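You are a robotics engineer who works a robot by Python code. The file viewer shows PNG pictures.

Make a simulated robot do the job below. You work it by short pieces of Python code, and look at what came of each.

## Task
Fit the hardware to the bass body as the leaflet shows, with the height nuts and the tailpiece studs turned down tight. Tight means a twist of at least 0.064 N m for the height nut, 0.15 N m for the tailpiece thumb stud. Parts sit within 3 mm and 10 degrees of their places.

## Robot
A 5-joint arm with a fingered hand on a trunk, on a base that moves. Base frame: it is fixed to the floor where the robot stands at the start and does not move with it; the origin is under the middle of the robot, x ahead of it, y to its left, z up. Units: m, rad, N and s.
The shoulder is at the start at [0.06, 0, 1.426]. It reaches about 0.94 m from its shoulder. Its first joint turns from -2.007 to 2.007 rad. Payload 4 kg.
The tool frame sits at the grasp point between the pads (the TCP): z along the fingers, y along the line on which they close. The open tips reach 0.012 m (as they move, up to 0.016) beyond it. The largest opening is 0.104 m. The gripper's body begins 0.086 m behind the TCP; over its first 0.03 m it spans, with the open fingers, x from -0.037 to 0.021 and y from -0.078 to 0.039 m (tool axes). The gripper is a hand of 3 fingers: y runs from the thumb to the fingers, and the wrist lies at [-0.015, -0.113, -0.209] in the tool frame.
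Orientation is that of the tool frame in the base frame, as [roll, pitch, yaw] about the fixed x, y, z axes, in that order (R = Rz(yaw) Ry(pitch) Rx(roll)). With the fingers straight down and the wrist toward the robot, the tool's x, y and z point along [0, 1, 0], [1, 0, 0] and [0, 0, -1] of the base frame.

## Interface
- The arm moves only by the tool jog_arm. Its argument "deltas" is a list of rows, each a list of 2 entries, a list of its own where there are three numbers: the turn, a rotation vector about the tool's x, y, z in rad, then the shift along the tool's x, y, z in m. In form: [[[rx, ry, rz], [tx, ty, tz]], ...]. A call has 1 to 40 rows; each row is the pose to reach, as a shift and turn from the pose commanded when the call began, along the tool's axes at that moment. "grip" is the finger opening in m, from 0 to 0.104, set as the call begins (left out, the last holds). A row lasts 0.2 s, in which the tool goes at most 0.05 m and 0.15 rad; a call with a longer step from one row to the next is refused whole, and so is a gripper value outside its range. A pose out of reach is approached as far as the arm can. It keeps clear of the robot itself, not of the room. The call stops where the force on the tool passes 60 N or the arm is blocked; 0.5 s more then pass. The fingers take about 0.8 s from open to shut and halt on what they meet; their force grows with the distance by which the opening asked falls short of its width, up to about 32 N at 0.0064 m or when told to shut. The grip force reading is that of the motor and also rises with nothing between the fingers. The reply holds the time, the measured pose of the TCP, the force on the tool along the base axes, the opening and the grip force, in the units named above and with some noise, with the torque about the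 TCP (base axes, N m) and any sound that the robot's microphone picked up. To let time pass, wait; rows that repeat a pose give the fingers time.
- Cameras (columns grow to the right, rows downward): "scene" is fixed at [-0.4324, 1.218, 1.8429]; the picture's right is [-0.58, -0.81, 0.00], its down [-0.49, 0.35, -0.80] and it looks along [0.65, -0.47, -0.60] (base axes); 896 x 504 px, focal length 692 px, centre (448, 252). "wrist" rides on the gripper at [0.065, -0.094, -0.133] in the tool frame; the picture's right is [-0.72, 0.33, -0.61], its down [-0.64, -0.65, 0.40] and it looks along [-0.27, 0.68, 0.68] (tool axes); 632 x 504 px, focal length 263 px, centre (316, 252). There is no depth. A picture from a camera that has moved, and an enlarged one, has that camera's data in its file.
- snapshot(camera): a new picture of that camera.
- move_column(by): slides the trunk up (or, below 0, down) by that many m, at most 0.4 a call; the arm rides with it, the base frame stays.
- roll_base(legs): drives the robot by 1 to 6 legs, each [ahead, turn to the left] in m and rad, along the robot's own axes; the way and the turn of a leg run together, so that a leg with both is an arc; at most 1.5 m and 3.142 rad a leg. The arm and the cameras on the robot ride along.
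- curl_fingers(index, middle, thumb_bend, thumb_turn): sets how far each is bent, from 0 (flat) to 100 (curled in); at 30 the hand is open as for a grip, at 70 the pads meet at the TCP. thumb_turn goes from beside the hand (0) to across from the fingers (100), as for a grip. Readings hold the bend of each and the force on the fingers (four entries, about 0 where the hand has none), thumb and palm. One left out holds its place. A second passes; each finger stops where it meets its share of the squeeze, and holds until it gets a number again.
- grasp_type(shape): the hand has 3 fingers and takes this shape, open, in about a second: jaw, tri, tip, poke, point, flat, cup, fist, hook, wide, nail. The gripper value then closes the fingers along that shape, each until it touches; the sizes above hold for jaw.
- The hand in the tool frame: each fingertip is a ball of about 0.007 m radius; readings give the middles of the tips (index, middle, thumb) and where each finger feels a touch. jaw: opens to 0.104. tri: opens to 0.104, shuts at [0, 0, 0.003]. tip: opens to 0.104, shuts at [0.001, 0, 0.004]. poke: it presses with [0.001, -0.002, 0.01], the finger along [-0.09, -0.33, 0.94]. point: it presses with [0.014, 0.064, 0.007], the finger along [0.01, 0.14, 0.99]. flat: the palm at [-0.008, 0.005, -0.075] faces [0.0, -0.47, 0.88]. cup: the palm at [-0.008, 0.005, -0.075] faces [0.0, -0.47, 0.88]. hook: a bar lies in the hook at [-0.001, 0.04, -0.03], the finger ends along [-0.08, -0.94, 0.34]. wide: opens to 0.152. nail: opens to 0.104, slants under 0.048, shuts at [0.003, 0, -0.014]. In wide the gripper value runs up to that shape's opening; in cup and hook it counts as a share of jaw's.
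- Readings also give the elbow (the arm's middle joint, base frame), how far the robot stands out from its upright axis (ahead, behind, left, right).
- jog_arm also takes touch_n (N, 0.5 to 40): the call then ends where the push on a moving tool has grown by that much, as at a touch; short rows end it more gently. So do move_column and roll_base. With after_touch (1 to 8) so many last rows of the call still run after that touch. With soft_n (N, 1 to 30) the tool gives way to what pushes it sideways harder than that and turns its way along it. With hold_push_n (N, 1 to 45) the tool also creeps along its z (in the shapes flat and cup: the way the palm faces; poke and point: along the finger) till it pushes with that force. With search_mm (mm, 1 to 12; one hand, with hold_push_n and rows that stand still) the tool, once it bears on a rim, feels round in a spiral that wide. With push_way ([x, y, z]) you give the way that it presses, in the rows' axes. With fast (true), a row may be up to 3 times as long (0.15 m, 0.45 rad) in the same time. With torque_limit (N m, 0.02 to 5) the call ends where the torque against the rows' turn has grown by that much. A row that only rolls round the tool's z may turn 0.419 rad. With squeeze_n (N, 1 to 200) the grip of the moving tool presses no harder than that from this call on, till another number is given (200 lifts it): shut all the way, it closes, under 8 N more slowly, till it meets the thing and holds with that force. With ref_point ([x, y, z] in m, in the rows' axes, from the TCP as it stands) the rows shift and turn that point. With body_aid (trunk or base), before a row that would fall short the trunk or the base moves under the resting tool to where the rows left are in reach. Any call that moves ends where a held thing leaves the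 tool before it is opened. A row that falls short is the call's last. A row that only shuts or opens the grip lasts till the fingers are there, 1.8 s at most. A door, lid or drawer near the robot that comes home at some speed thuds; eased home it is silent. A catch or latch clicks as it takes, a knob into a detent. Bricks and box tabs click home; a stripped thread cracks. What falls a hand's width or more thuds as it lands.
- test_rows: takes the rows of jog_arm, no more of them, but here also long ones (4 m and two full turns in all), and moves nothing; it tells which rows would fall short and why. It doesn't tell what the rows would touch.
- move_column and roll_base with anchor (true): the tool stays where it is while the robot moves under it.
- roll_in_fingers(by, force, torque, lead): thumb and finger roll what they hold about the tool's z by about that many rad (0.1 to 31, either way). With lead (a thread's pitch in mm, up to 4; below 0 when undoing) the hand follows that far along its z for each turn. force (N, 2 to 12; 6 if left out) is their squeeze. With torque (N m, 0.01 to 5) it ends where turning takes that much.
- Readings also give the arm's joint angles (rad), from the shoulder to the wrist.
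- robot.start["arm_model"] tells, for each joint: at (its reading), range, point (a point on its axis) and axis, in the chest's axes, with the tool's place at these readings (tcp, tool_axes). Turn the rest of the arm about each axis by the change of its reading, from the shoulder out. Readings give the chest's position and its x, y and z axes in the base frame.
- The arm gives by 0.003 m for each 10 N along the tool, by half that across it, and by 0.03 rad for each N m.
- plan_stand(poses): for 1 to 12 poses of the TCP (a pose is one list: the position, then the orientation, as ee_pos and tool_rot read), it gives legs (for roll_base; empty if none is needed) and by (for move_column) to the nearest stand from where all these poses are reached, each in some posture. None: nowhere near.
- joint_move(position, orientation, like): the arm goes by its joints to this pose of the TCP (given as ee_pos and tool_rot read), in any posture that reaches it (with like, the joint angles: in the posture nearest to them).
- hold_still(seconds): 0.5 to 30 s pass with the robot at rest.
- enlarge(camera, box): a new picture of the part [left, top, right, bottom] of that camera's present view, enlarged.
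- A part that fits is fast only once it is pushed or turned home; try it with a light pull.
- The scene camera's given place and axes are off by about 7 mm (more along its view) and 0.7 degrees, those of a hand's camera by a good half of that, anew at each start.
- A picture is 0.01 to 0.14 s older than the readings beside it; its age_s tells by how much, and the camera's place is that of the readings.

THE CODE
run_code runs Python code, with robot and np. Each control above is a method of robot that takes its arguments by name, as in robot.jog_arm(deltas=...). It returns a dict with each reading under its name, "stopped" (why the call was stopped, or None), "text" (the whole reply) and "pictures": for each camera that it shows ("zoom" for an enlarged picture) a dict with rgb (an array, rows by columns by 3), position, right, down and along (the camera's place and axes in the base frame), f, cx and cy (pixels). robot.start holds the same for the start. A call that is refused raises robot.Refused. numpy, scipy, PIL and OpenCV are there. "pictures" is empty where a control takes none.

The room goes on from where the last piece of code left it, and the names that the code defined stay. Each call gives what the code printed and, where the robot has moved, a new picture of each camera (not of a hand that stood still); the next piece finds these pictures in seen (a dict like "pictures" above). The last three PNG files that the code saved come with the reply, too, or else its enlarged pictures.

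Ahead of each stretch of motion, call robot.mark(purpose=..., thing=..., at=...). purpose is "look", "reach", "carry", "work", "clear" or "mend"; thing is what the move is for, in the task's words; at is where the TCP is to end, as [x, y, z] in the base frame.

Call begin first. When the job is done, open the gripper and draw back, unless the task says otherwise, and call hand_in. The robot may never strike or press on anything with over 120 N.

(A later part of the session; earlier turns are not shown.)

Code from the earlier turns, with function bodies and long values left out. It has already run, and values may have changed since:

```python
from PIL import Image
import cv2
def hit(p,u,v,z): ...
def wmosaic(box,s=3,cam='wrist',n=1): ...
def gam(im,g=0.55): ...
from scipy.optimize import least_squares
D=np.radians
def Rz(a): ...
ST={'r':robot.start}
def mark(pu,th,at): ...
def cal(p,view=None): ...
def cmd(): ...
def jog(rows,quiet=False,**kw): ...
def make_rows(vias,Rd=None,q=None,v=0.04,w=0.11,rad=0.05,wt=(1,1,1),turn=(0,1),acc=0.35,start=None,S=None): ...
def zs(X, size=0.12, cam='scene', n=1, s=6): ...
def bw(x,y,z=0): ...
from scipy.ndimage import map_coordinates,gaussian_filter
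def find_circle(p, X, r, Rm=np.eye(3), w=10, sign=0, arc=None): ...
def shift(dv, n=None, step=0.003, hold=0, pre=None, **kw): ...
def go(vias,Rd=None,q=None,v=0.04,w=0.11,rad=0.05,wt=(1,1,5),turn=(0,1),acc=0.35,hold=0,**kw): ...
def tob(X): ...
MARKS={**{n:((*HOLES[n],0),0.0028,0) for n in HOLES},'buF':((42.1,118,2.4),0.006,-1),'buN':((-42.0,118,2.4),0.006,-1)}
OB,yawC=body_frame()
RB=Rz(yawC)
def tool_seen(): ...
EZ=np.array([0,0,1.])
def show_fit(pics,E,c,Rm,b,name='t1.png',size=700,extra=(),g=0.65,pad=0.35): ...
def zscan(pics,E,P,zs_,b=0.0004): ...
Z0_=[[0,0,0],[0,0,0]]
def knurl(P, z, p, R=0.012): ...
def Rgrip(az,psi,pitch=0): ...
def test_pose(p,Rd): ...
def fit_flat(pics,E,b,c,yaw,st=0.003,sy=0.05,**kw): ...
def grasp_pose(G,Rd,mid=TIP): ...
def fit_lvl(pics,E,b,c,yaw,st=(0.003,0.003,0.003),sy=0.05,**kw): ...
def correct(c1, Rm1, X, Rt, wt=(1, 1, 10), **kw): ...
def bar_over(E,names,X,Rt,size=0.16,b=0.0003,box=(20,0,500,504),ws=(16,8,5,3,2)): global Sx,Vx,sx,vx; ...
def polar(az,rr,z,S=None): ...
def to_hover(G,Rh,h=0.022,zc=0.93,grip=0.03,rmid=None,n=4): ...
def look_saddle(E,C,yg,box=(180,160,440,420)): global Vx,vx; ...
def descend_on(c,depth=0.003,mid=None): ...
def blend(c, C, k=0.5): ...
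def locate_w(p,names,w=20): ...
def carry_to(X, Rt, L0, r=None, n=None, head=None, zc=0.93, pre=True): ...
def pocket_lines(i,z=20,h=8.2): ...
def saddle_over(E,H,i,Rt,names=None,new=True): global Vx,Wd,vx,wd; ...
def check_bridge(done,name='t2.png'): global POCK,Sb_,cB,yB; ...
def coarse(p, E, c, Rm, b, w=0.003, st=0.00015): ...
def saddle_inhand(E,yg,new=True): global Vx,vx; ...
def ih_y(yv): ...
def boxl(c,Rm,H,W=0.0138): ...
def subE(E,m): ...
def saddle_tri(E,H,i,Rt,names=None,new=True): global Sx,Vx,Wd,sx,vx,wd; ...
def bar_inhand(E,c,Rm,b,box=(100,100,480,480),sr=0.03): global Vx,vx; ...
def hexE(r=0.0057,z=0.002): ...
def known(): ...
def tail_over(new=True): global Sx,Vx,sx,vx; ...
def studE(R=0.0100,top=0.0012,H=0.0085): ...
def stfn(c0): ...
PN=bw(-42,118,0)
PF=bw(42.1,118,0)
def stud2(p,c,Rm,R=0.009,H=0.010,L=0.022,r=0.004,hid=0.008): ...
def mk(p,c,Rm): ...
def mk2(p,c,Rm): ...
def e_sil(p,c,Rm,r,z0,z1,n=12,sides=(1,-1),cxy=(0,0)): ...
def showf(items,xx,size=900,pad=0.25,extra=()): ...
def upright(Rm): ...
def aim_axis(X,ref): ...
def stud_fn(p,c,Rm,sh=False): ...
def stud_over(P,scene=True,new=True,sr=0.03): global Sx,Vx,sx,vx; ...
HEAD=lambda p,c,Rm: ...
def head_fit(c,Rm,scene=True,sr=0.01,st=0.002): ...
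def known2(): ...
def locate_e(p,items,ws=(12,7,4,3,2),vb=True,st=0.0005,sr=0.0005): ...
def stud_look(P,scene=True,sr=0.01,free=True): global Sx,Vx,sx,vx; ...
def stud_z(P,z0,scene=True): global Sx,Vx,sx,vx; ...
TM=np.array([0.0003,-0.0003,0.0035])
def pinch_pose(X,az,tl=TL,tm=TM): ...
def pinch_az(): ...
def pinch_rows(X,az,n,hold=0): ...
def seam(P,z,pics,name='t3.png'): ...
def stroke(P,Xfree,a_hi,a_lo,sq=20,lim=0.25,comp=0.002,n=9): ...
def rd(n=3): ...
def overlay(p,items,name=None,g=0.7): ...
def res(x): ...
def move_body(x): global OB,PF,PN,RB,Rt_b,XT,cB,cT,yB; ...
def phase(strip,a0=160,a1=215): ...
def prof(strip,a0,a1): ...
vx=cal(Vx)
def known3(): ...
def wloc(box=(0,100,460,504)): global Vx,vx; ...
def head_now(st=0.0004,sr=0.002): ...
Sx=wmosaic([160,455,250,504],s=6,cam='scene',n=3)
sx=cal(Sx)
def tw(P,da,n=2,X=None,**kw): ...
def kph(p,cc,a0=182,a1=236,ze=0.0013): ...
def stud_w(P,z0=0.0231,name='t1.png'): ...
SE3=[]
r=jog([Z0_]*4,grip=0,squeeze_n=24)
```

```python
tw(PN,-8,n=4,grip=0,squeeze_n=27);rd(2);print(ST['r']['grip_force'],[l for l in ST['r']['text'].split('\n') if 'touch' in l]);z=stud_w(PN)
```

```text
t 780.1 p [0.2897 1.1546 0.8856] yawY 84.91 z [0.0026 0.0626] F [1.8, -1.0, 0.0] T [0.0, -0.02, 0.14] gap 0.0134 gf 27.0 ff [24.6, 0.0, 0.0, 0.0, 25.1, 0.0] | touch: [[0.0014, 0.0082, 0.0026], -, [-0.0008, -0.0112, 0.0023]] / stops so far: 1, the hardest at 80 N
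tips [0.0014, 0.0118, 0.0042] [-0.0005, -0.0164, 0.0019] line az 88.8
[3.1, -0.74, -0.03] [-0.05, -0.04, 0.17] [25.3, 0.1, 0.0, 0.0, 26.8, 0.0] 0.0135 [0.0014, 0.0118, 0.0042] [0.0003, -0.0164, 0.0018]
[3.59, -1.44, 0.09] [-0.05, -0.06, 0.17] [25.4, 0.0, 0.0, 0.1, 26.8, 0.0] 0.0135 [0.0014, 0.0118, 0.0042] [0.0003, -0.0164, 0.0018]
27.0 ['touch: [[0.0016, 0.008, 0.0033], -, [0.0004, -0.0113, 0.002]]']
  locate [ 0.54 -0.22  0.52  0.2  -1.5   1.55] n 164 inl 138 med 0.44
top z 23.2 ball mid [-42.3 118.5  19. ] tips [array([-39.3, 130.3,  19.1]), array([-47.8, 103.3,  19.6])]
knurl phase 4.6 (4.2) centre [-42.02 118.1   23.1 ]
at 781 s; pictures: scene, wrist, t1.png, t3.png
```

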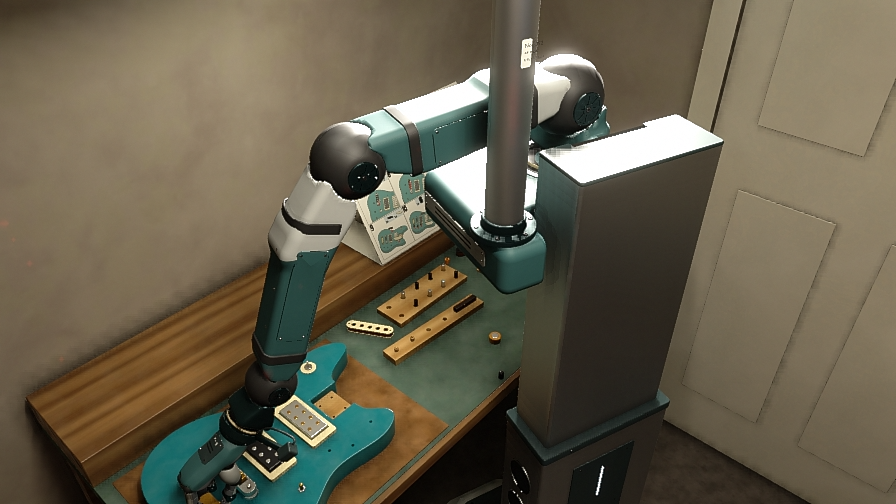

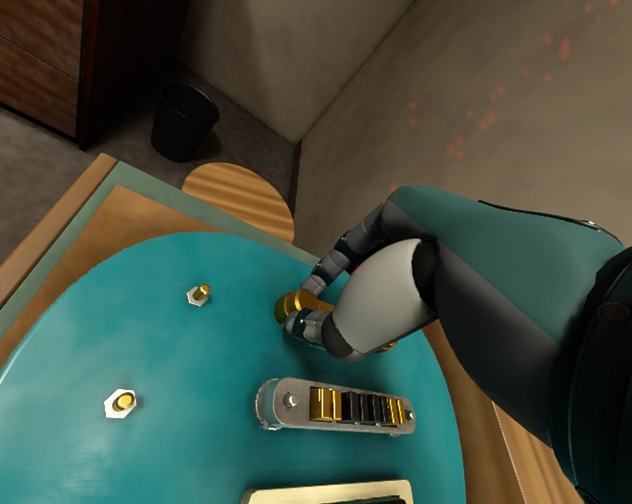

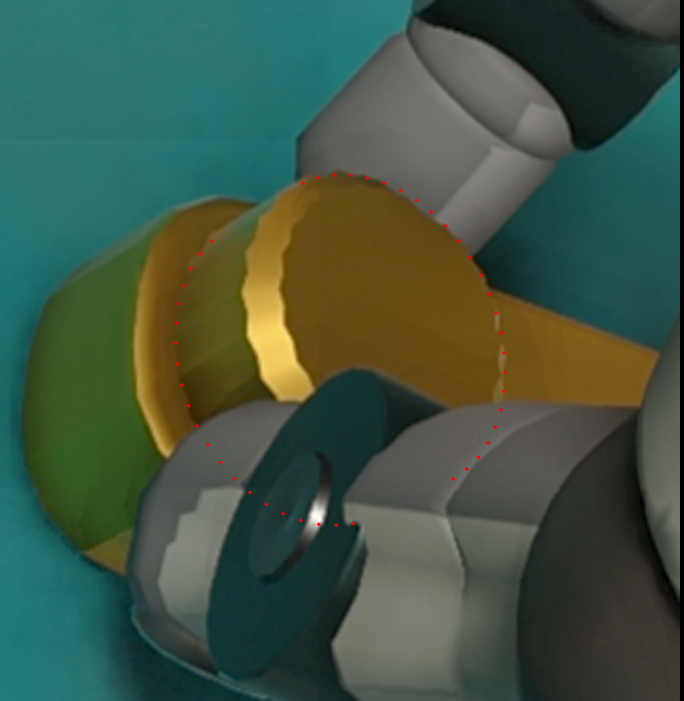

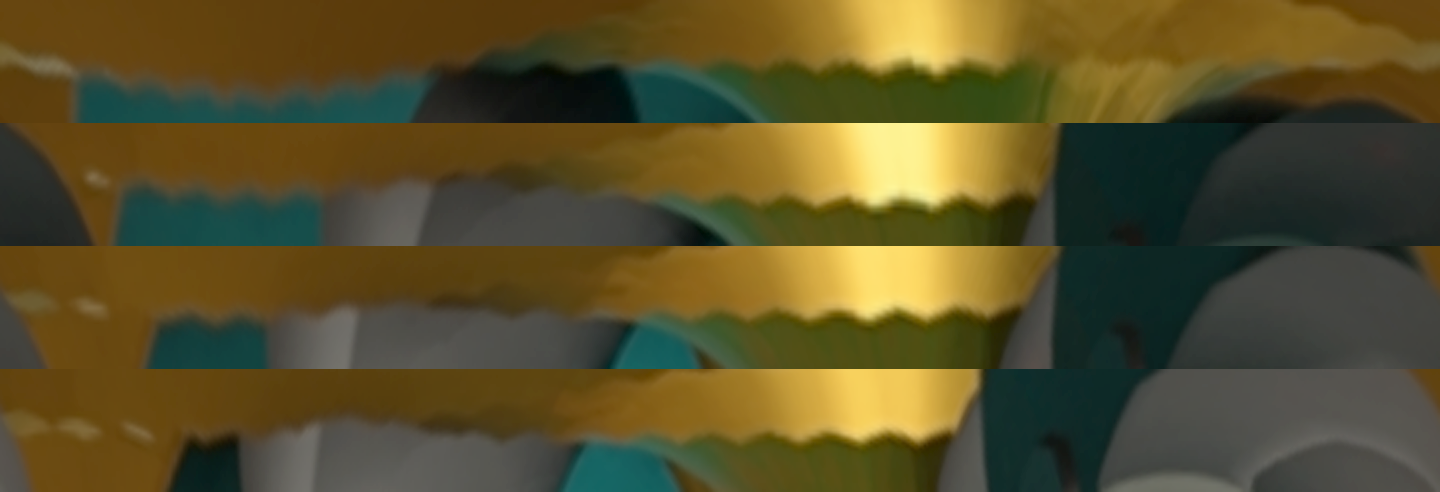

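```python
p0,Rc=cmd();X=p0+Rc@TM
r=jog([Z0_]+pinch_rows(X,pinch_az()-D(8),4,hold=1),grip=0,squeeze_n=30);print(r['fingertips'][::2])
rd(1);print(ST['r']['grip_force'],[l for l in ST['r']['text'].split('\n') if 'touch' in l])
z=stud_w(PN)
jog([Z0_],grip=0.028,squeeze_n=200)
z=stud_w(PN)
```

```text
t 782.5 p [0.2894 1.1643 0.8901] yawY 79.93 z [-0.061   0.0921] F [0.5, 7.4, -1.6] T [0.07, -0.03, 0.02] gap 0.0074 gf 30.2 ff [0.0, 0.0, 0.1, 0.1, 0.0, 0.1] STOPPED: stopped in row 5: the held thing left the tool; the commanded pose is now the measured one | stops so far: 1, the hardest at 80 N / stopped in row 5: the held thing left the tool; the commanded pose is now the measured one
[[0.0028, -0.0028, -0.0009], [0.0122, 0.0178, -0.0124]]
[-0.48, 3.94, 0.46] [-0.01, 0.03, 0.0] [0.0, 0.0, 0.0, 0.0, 0.0, 0.0] 0.0065 [0.0017, 0.0051, 0.0027] [0.0119, 0.0057, -0.0022]
0.0 []
  locate [-0.09  1.31  0.06 -2.24 -1.09 -0.9 ] n 192 inl 162 med 0.47
top z 30.6 ball mid [-42.  126.7  23.5] tips [array([-41. , 132.1,  24.8]), array([-49.9, 136.3,  30.5])]
knurl phase 0.5 (4.1) centre [-42.13 118.19  23.1 ]
t 785.2 p [0.2894 1.1612 0.8912] yawY 79.84 z [-0.0629  0.0865] F [-0.4, 2.5, -0.1] T [-0.01, 0.02, -0.01] gap 0.0530 gf 0.0 ff [0.0, 0.0, 0.1, 0.0, 1.6, 0.0] | mean force: [-5.29, 8.77, 4.17] / touch: [-, -, [-0.0164, -0.0529, 0.0019]] / stops so far: 1, the hardest at 80 N
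  locate [-0.82  3.85 -0.81 -4.35 -7.75 -5.38] n 104 inl 78 med 0.56
top z 30.5 ball mid [-41.  127.6  21.7] tips [array([-32.3, 147.5,  23. ]), array([-50.6,  81.4,  19.7])]
knurl phase -1.5 (4.0) centre [-42.24 118.21  23.1 ]
at 786 s; pictures: scene, wrist, t1.png, t3.png
```

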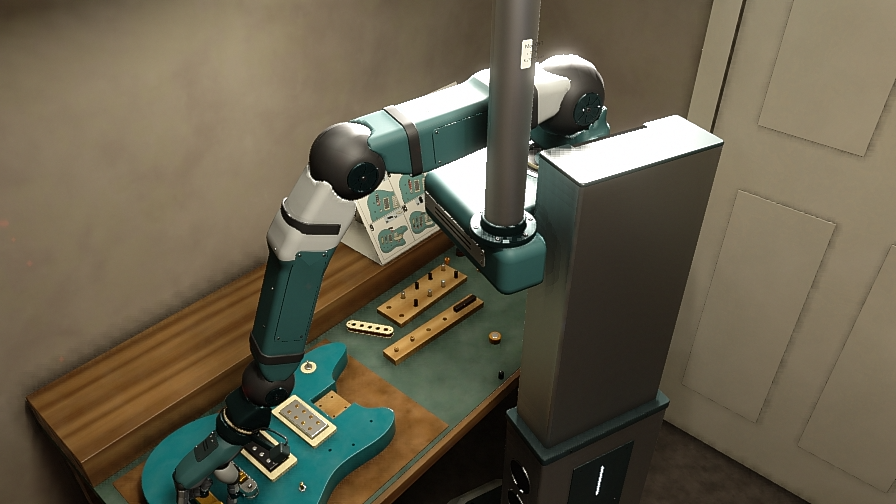

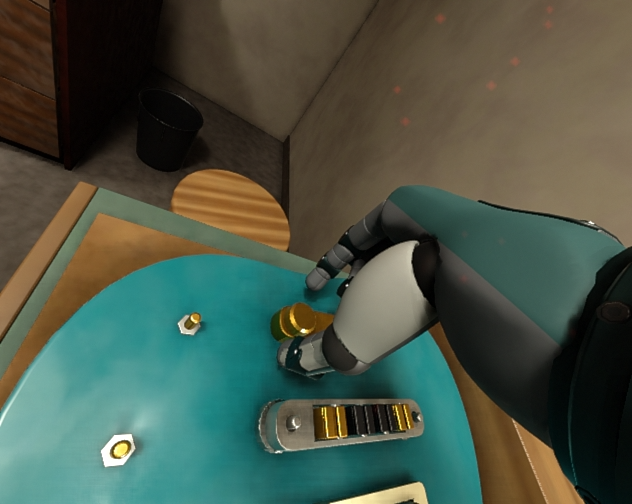

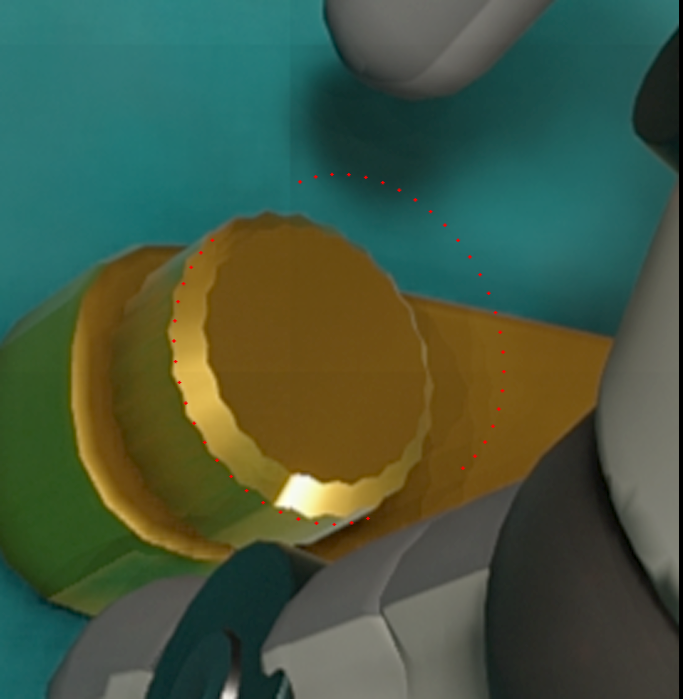

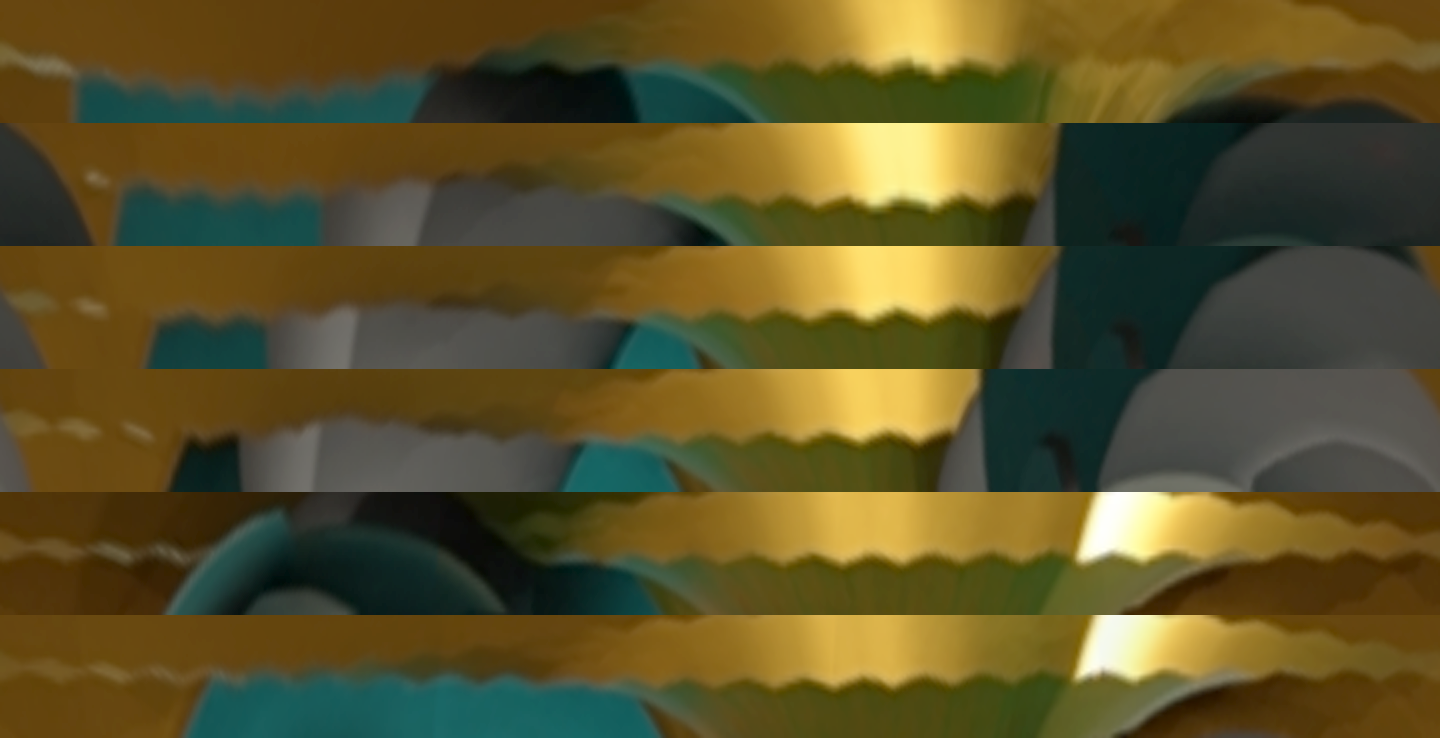

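```python
p0,Rc=cmd();p1=np.r_[(p0+RB[:,1]*0.004)[:2],0.925]
mark('mend','tailpiece thumb stud',p1)
go([p0+RB[:,1]*0.004+EZ*0.006,p1],q=(D(-3.8),0),turn=(0.4,1),v=0.015,rad=0.004)
print(ST['r']['fingertips'])
def body_fit():
    global Sx,sx
    Sx=wmosaic([120,330,420,504],s=6,cam='scene',n=1);sx=cal(Sx);O=[]
    for n in MARKS:
        if n.startswith(('dB','dN','pg','th')):
            X=bw(*MARKS[n][0]);o=find_circle(sx,X,MARKS[n][1],w=14,sign=MARKS[n][2])
            if o is not None and o[2]>0.25: O.append((n,X,hit(sx,*o[0],X[2])))
    def res(x): return np.concatenate([(OB+np.r_[x[:2],0]+Rz(x[2])@(X-OB)-Y)[:2] for n,X,Y in O])/0.0002
    s=least_squares(res,np.zeros(3),x_scale=0.001,loss='cauchy');print(len(O),'body moved',np.round(s.x*1000,2),'res max, med',np.round(np.abs(s.fun).max()*0.2,2),round(np.median(np.abs(s.fun))*0.2,2))
    return s.x
dB_=body_fit()
wloc((0,100,520,504));overlay(vx,known3()+[(studE(0.0101,0.0012,0.009),PN+EZ*0.023,np.eye(3),0.0004)],'t1.png');print()
```

```text
t 787.0 p [0.2858 1.1665 0.9264] yawY 85.68 z [0.0069 0.0652] F [-0.1, 0.0, -0.2] T [-0.01, -0.02, 0.0] gap 0.0280 gf 0.0 ff [0.0, 0.0, 0.0, 0.0, 0.0, 0.1] | stops so far: 1, the hardest at 80 N
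[[0.0007, 0.0215, 0.0038], [-0.0084, -0.0053, -0.047], [0.0001, -0.0212, 0.0027]]
21 body moved [ 0.08 -0.84  1.91] res max, med 0.44 0.06
  locate [-0.29  3.06  0.11 -7.86 -3.32 -9.99] n 163 inl 129 med 0.41
at 787 s; pictures: scene, wrist, t1.png
```

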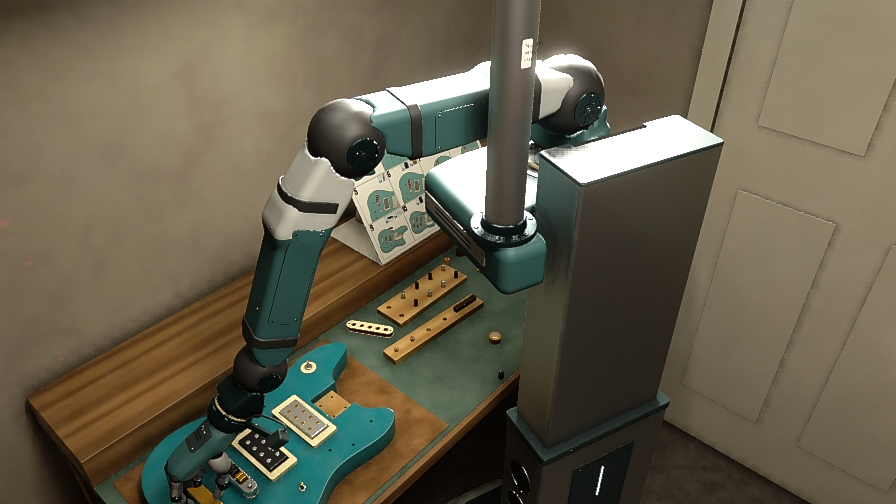

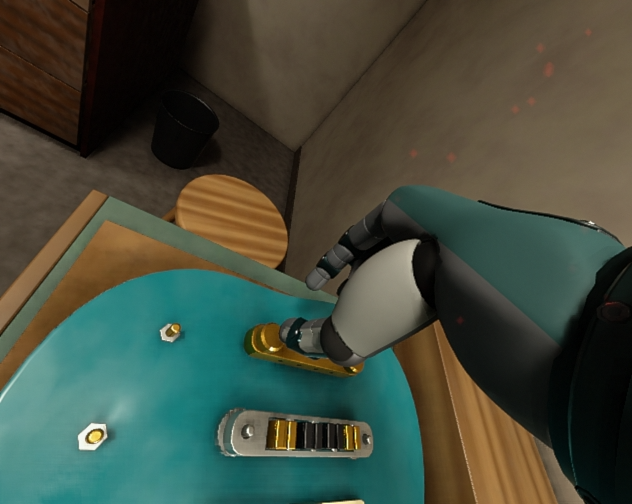

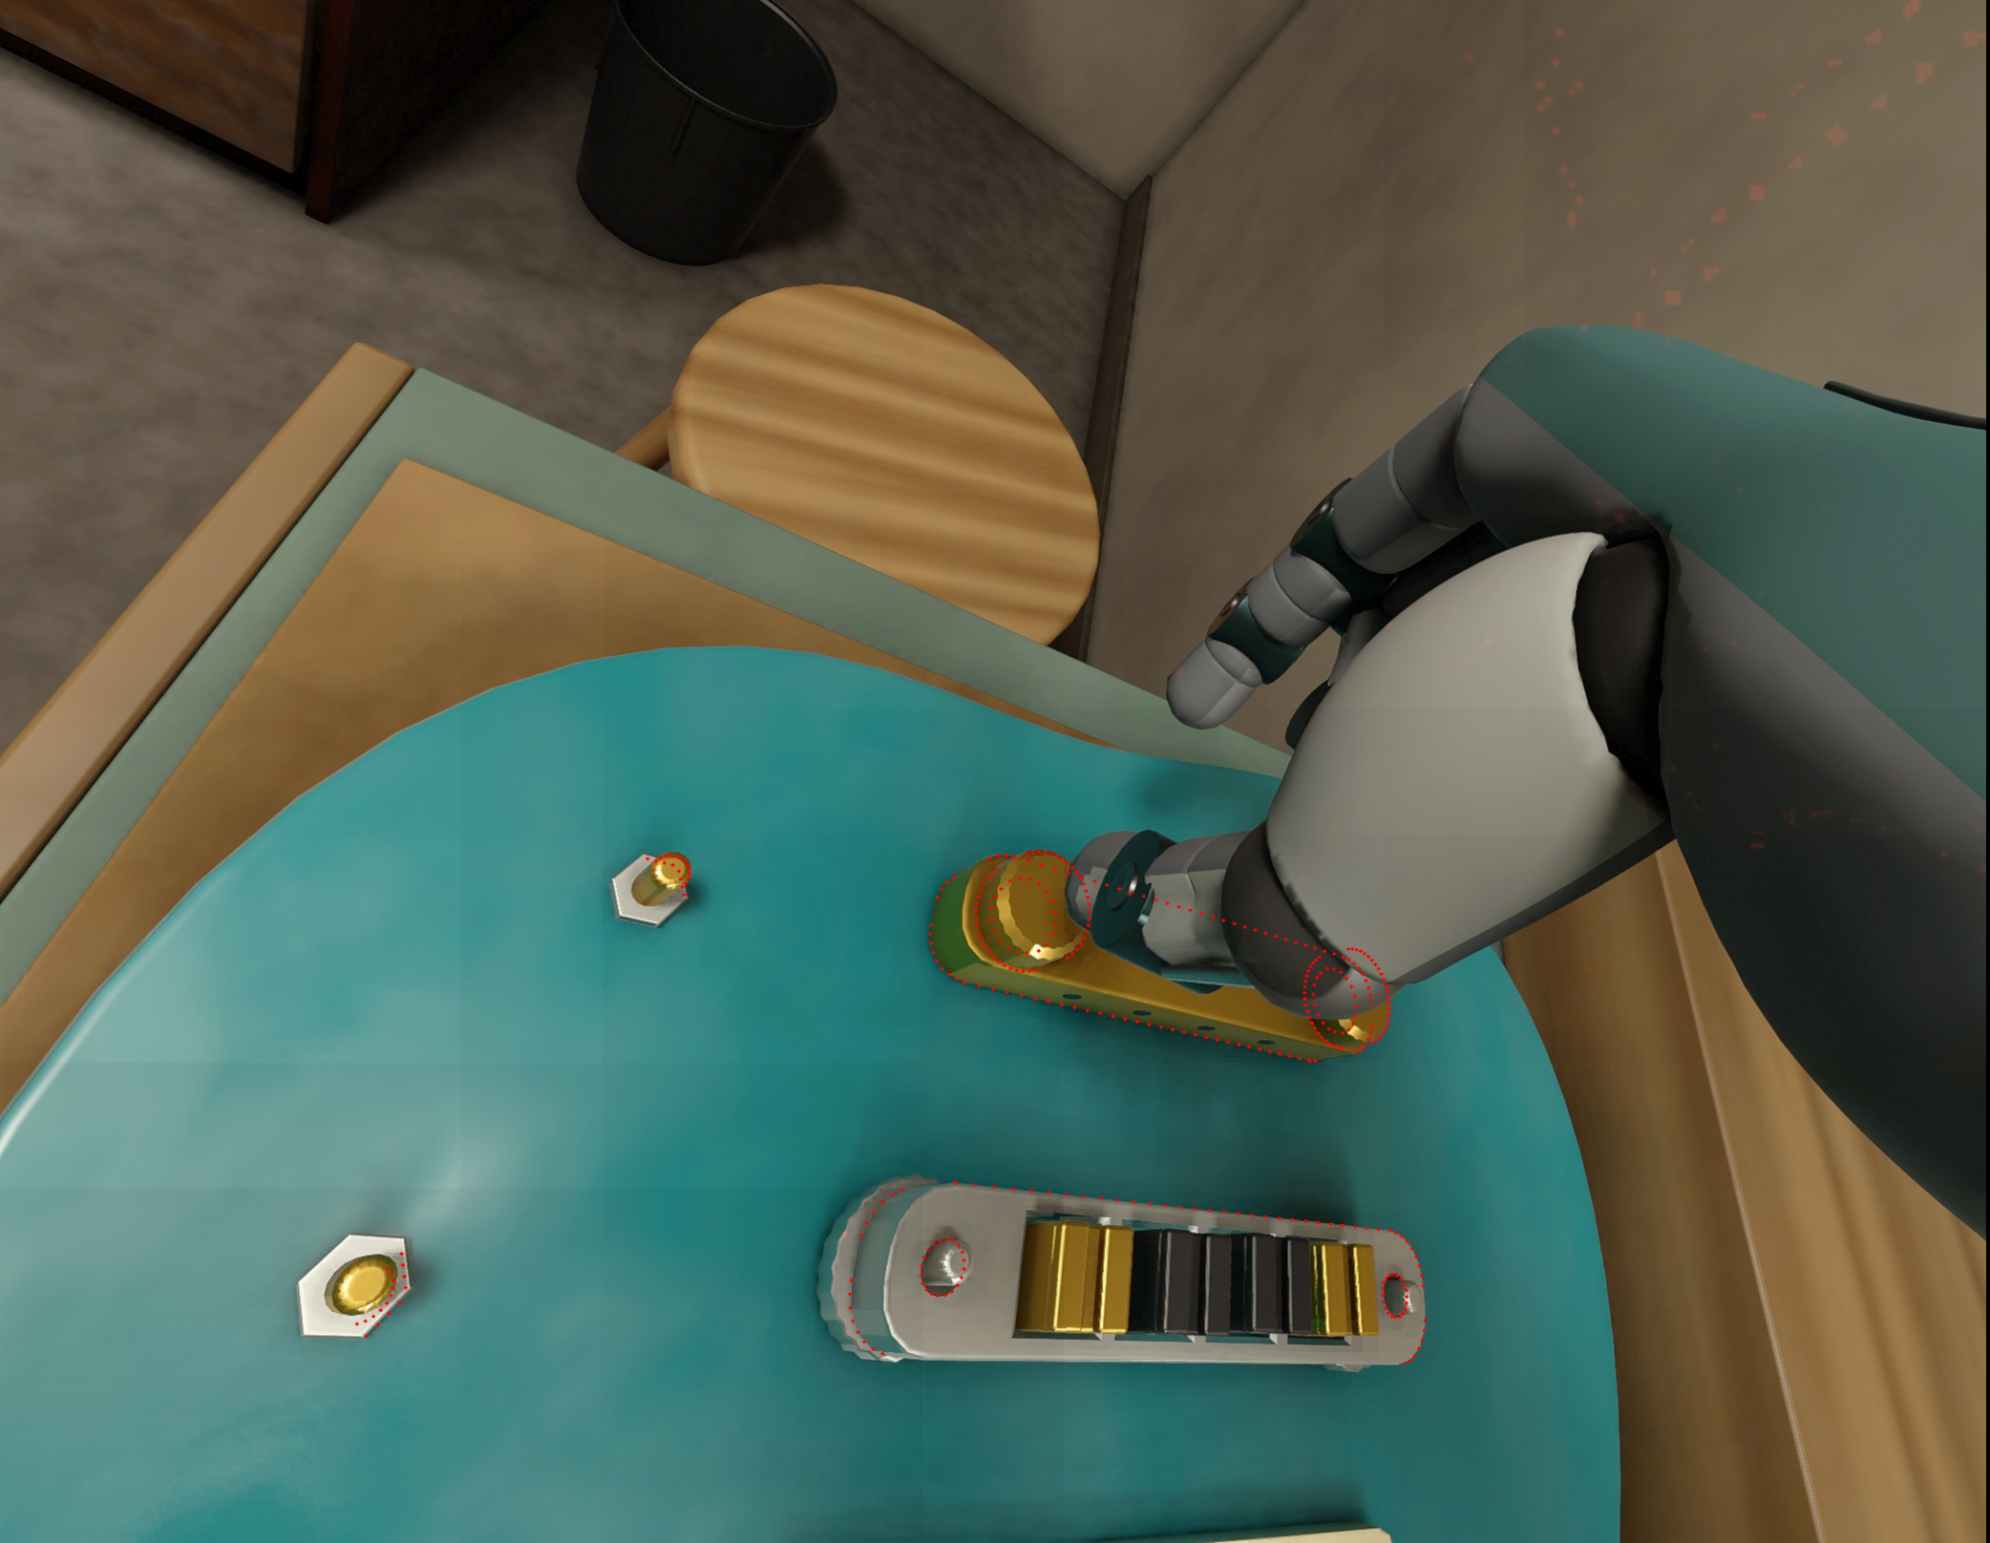

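```python
move_body(dB_);azb=np.arctan2(RB[1,0],RB[0,0])
wloc((0,100,520,504));E=studE(0.0101,0.0012,0.009)
cc,_=fit_flat([vx],E,0.0004,PN+EZ*0.0231,0,st=0.0003,sy=1e-4,ws=(4,3,2),vb=False);print('st2 phase',kph(vx,cc)[:2])
ps,Rs=tool_seen();p0,Rc=cmd();lag=ps-p0;print('lag',np.round(lag*1000,1))
Xf=PF+EZ*0.0192-np.array([0.0004,0,0.0002])
p,q,Rf=pinch_pose(Xf,azb+D(90))
mark('mend','tailpiece thumb stud',p)
rows=make_rows([np.r_[p[:2],0.92],p],q=q,rad=0.015,turn=(0,0.7),v=0.025);t=robot.test_rows(deltas=rows)['text'];print(len(rows),t)
def stud_w(P,z0=0.0231,name='t1.png',scene=False):
    global Sx,sx
    wloc((0,40,460,504));E=studE(0.0101,0.0012,0.009);ps,Rs=tool_seen()
    print('ball mid',np.round(tob(ps+Rs@TM),1),'tips',[np.round(tob(ps+Rs@np.array(t)),1) for t in ST['r']['fingertips'][::2]])
    cc,_=fit_flat([vx],E,0.0004,P+EZ*z0,0,st=0.0003,sy=1e-4,ws=(4,3,2),vb=False)
    ph,am,k=kph(vx,cc);print('knurl phase %.1f (%.1f)'%(ph,am),'centre',np.round(tob(cc),2));pics=[vx]
    if scene:
        Sx=zs(P+EZ*0.015,0.08,n=3);sx=cal(Sx);ph,am,k2=kph(sx,P+EZ*z0,160,215);print('scene phase %.1f (%.1f)'%(ph,am));pics.append(sx)
    SE3.append(k);show_fit(pics,E,P+EZ*z0,np.eye(3),0.0004,pad=0.5,size=700,name=name);Image.fromarray(np.vstack(SE3[-6:])).save('t3.png')
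if t.startswith('every'):
    jog(rows);SE3=[];stud_w(PF,scene=True)
```

```text
locate [-0.28  2.    0.2  -8.04 -3.11 -8.38] n 163 inl 132 med 0.45
st2 phase (np.float64(-2.2170905840191373), np.float64(3.94887782046442))
lag [-0.2  0.4 -0.6]
9 every row is in reach
fingertips at the last pose, as now bent (base frame): [[0.366, 1.193, 0.884], [0.362, 1.163, 0.933], [0.378, 1.153, 0.883]]
t 789.3 p [0.37   1.1736 0.8866] yawY 106.77 z [0.3709 0.1622] F [-1.3, -0.3, 0.5] T [0.02, 0.03, 0.01] gap 0.0280 gf 0.0 ff [0.0, 0.0, 0.0, 0.1, 0.1, 0.0] | stops so far: 1, the hardest at 80 N
  locate [  0.58   0.8    1.22 -10.22  13.02  -3.19] n 165 inl 135 med 0.57
ball mid [ 42.3 116.8  19.3] tips [array([ 41.3, 138.6,  20. ]), array([43. , 95.9, 19.2])]
knurl phase 4.0 (4.5) centre [ 41.97 118.12  23.1 ]
scene phase 4.1 (4.3)
at 789 s; pictures: scene, wrist, t1.png, t3.png
```

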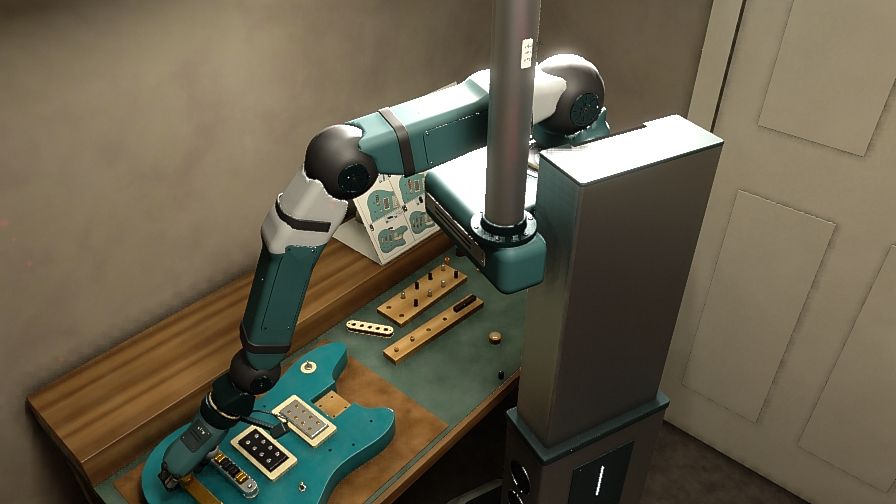

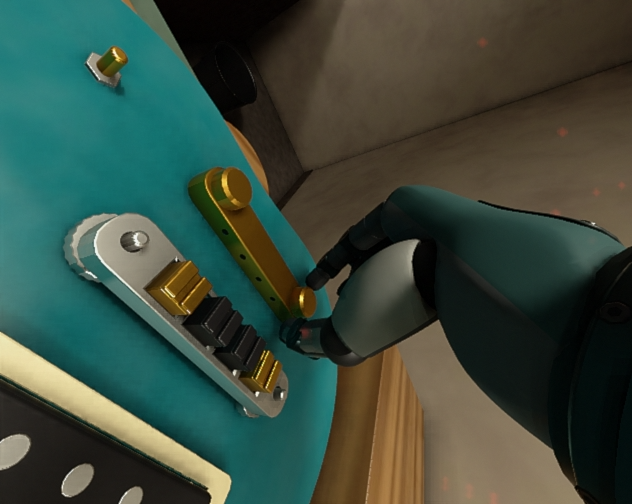

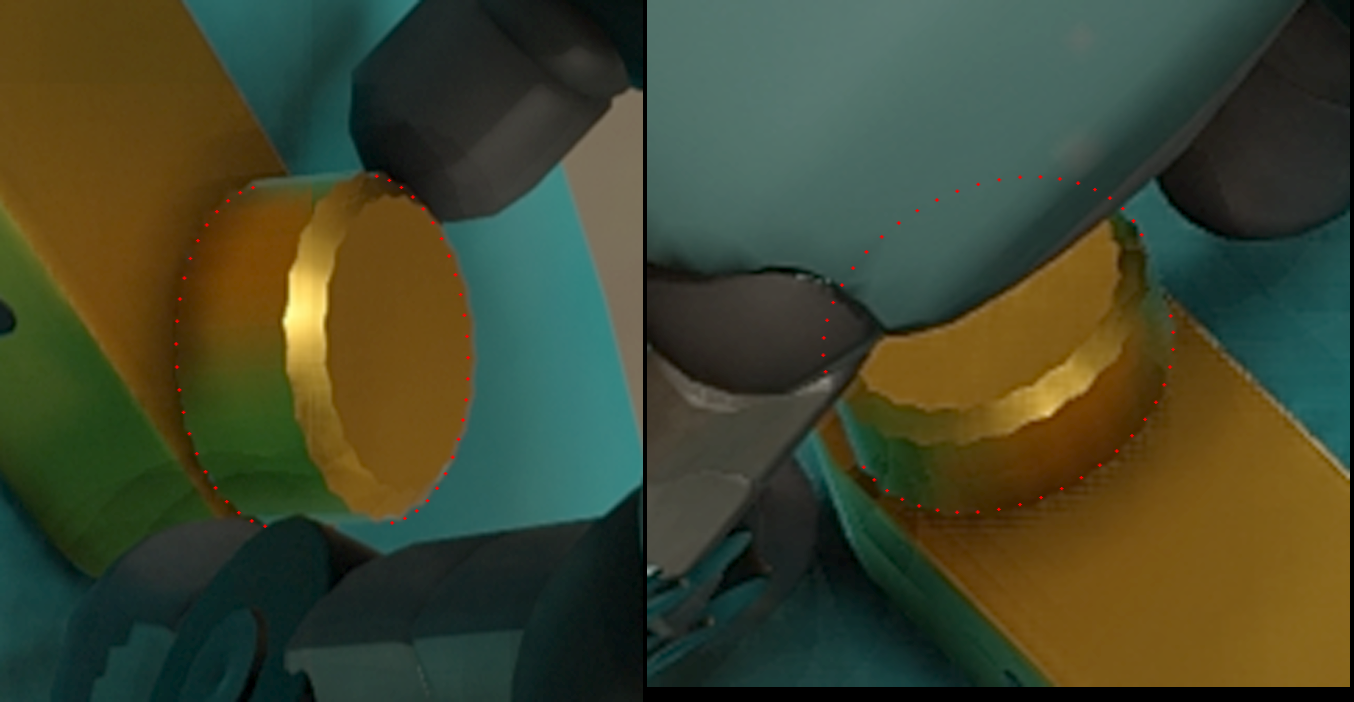

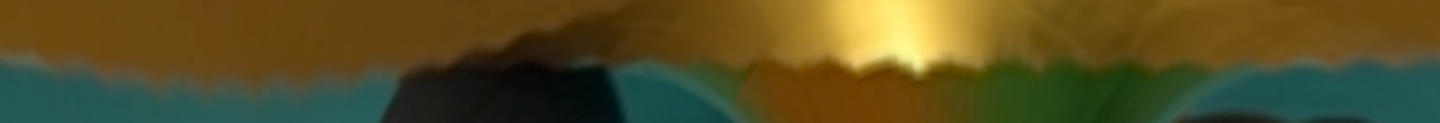

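```python
shift(RB@np.array([0,0.0015,-0.0003]),n=1,hold=3,grip=0,squeeze_n=26)
tw(PF,-18,n=6);rd(2);print(ST['r']['grip_force'],[l for l in ST['r']['text'].split('\n') if 'touch' in l]);stud_w(PF,scene=True)
```

```text
t 790.6 p [0.3709 1.1743 0.8877] yawY 106.77 z [0.3709 0.1622] F [1.5, 1.0, 0.3] T [0.02, -0.04, 0.01] gap 0.0136 gf 25.7 ff [23.7, 0.1, 0.0, 0.0, 23.4, 0.0] | mean force: [0.96, 0.42, -0.03] / touch: [[0.0012, 0.0083, 0.0033], -, [0.001, -0.0109, 0.002]] / stops so far: 1, the hardest at 80 N
t 792.1 p [0.3696 1.1747 0.8873] yawY 88.30 z [0.1348 0.0614] F [1.4, 1.1, -1.0] T [0.06, -0.05, 0.07] gap 0.0122 gf 26.0 ff [23.9, 0.0, 0.0, 0.1, 22.7, 0.0] | touch: [[0.0008, 0.0085, 0.0039], -, [-0.0026, -0.011, 0.0029]] / stops so far: 1, the hardest at 80 N
tips [0.0012, 0.0122, 0.0043] [-0.0031, -0.016, 0.0026] line az 96.4
[0.97, 1.56, -1.55] [0.06, -0.06, 0.1] [24.1, 0.1, 0.0, 0.0, 23.0, 0.0] 0.0124 [0.0012, 0.0122, 0.0043] [-0.0031, -0.016, 0.0026]
[1.24, 0.7, -1.07] [0.01, -0.08, 0.12] [24.8, 0.0, 0.0, 0.0, 23.6, 0.0] 0.0125 [0.001, 0.0117, 0.0036] [-0.0018, -0.0162, 0.0018]
26.1 ['touch: [[0.0012, 0.0075, 0.0036], -, [-0.0014, -0.011, 0.002]]']
  locate [-0.88  1.41  0.1  -9.52 -3.09 -7.19] n 178 inl 144 med 0.48
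ball mid [ 41.7 118.6  19.1] tips [array([ 44.5, 130.3,  19.6]), array([ 38.9, 102.8,  20.1])]
knurl phase 3.5 (4.1) centre [ 42.2  118.15  23.1 ]
scene phase 3.9 (4.5)
at 793 s; pictures: scene, wrist, t1.png, t3.png
```

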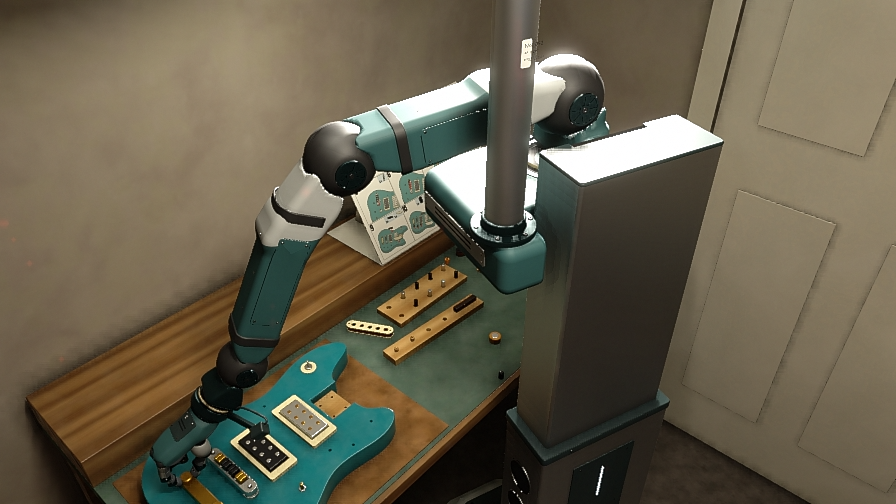

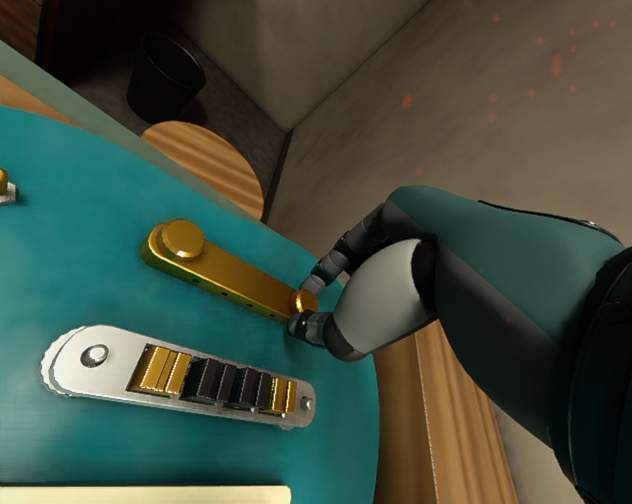

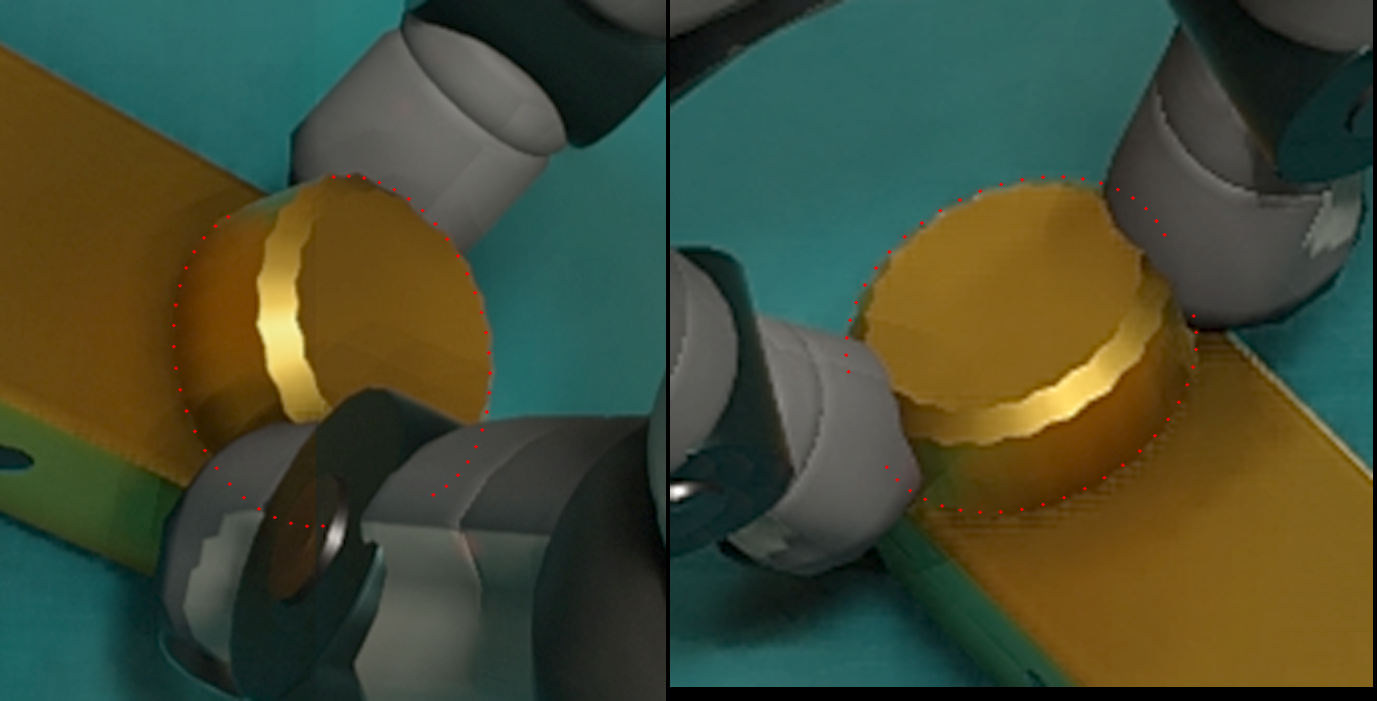

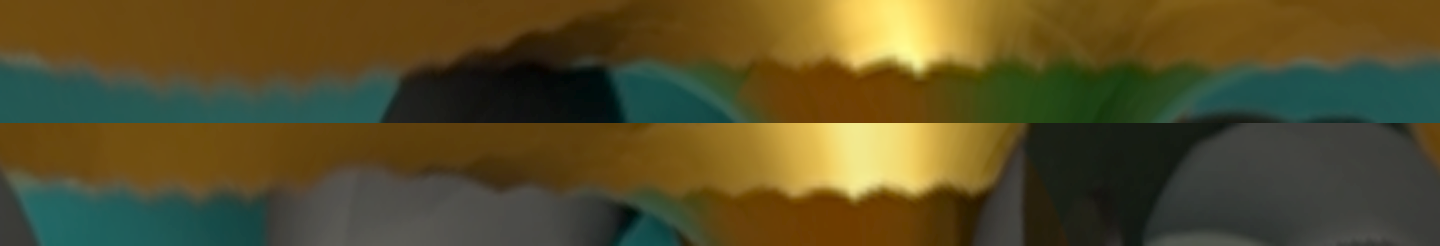

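```python
tw(PF,-8,n=4,grip=0,squeeze_n=27);rd(2);print(ST['r']['grip_force'],[l for l in ST['r']['text'].split('\n') if 'touch' in l]);stud_w(PF,scene=True)
```

```text
t 794.2 p [0.37   1.175  0.8872] yawY 80.03 z [0.0345 0.0574] F [1.6, -1.2, 1.6] T [-0.02, -0.06, 0.2] gap 0.0124 gf 27.5 ff [26.5, 0.1, 0.0, 0.1, 28.3, 0.0] | touch: [[0.0, 0.0071, 0.0033], -, [-0.0006, -0.012, 0.0034]] / stops so far: 1, the hardest at 80 N
tips [0.001, 0.0117, 0.0036] [-0.0018, -0.0162, 0.0018] line az 85.7
[1.78, -1.73, 1.07] [-0.04, -0.07, 0.2] [26.1, 0.0, 0.1, 0.0, 28.4, 0.1] 0.012 [0.001, 0.0117, 0.0036] [-0.0018, -0.0162, 0.0018]
[2.53, -1.84, 1.35] [-0.08, -0.07, 0.15] [24.1, 0.0, 0.0, 0.0, 26.4, 0.1] 0.0119 [0.001, 0.0117, 0.0036] [0.0003, -0.0162, 0.0018]
27.0 ['touch: [[0.0003, 0.0074, 0.0024], -, [0.0006, -0.0117, 0.0025]]']
  locate [-0.06  0.71  1.19 -8.03 -3.69 -6.88] n 142 inl 120 med 0.42
ball mid [ 41.8 119.   19. ] tips [array([ 46.2, 130.2,  19.6]), array([ 35. , 104.6,  19.8])]
knurl phase -5.4 (3.0) centre [ 42.08 118.01  23.1 ]
scene phase -3.8 (4.0)
at 795 s; pictures: scene, wrist, t1.png, t3.png
```

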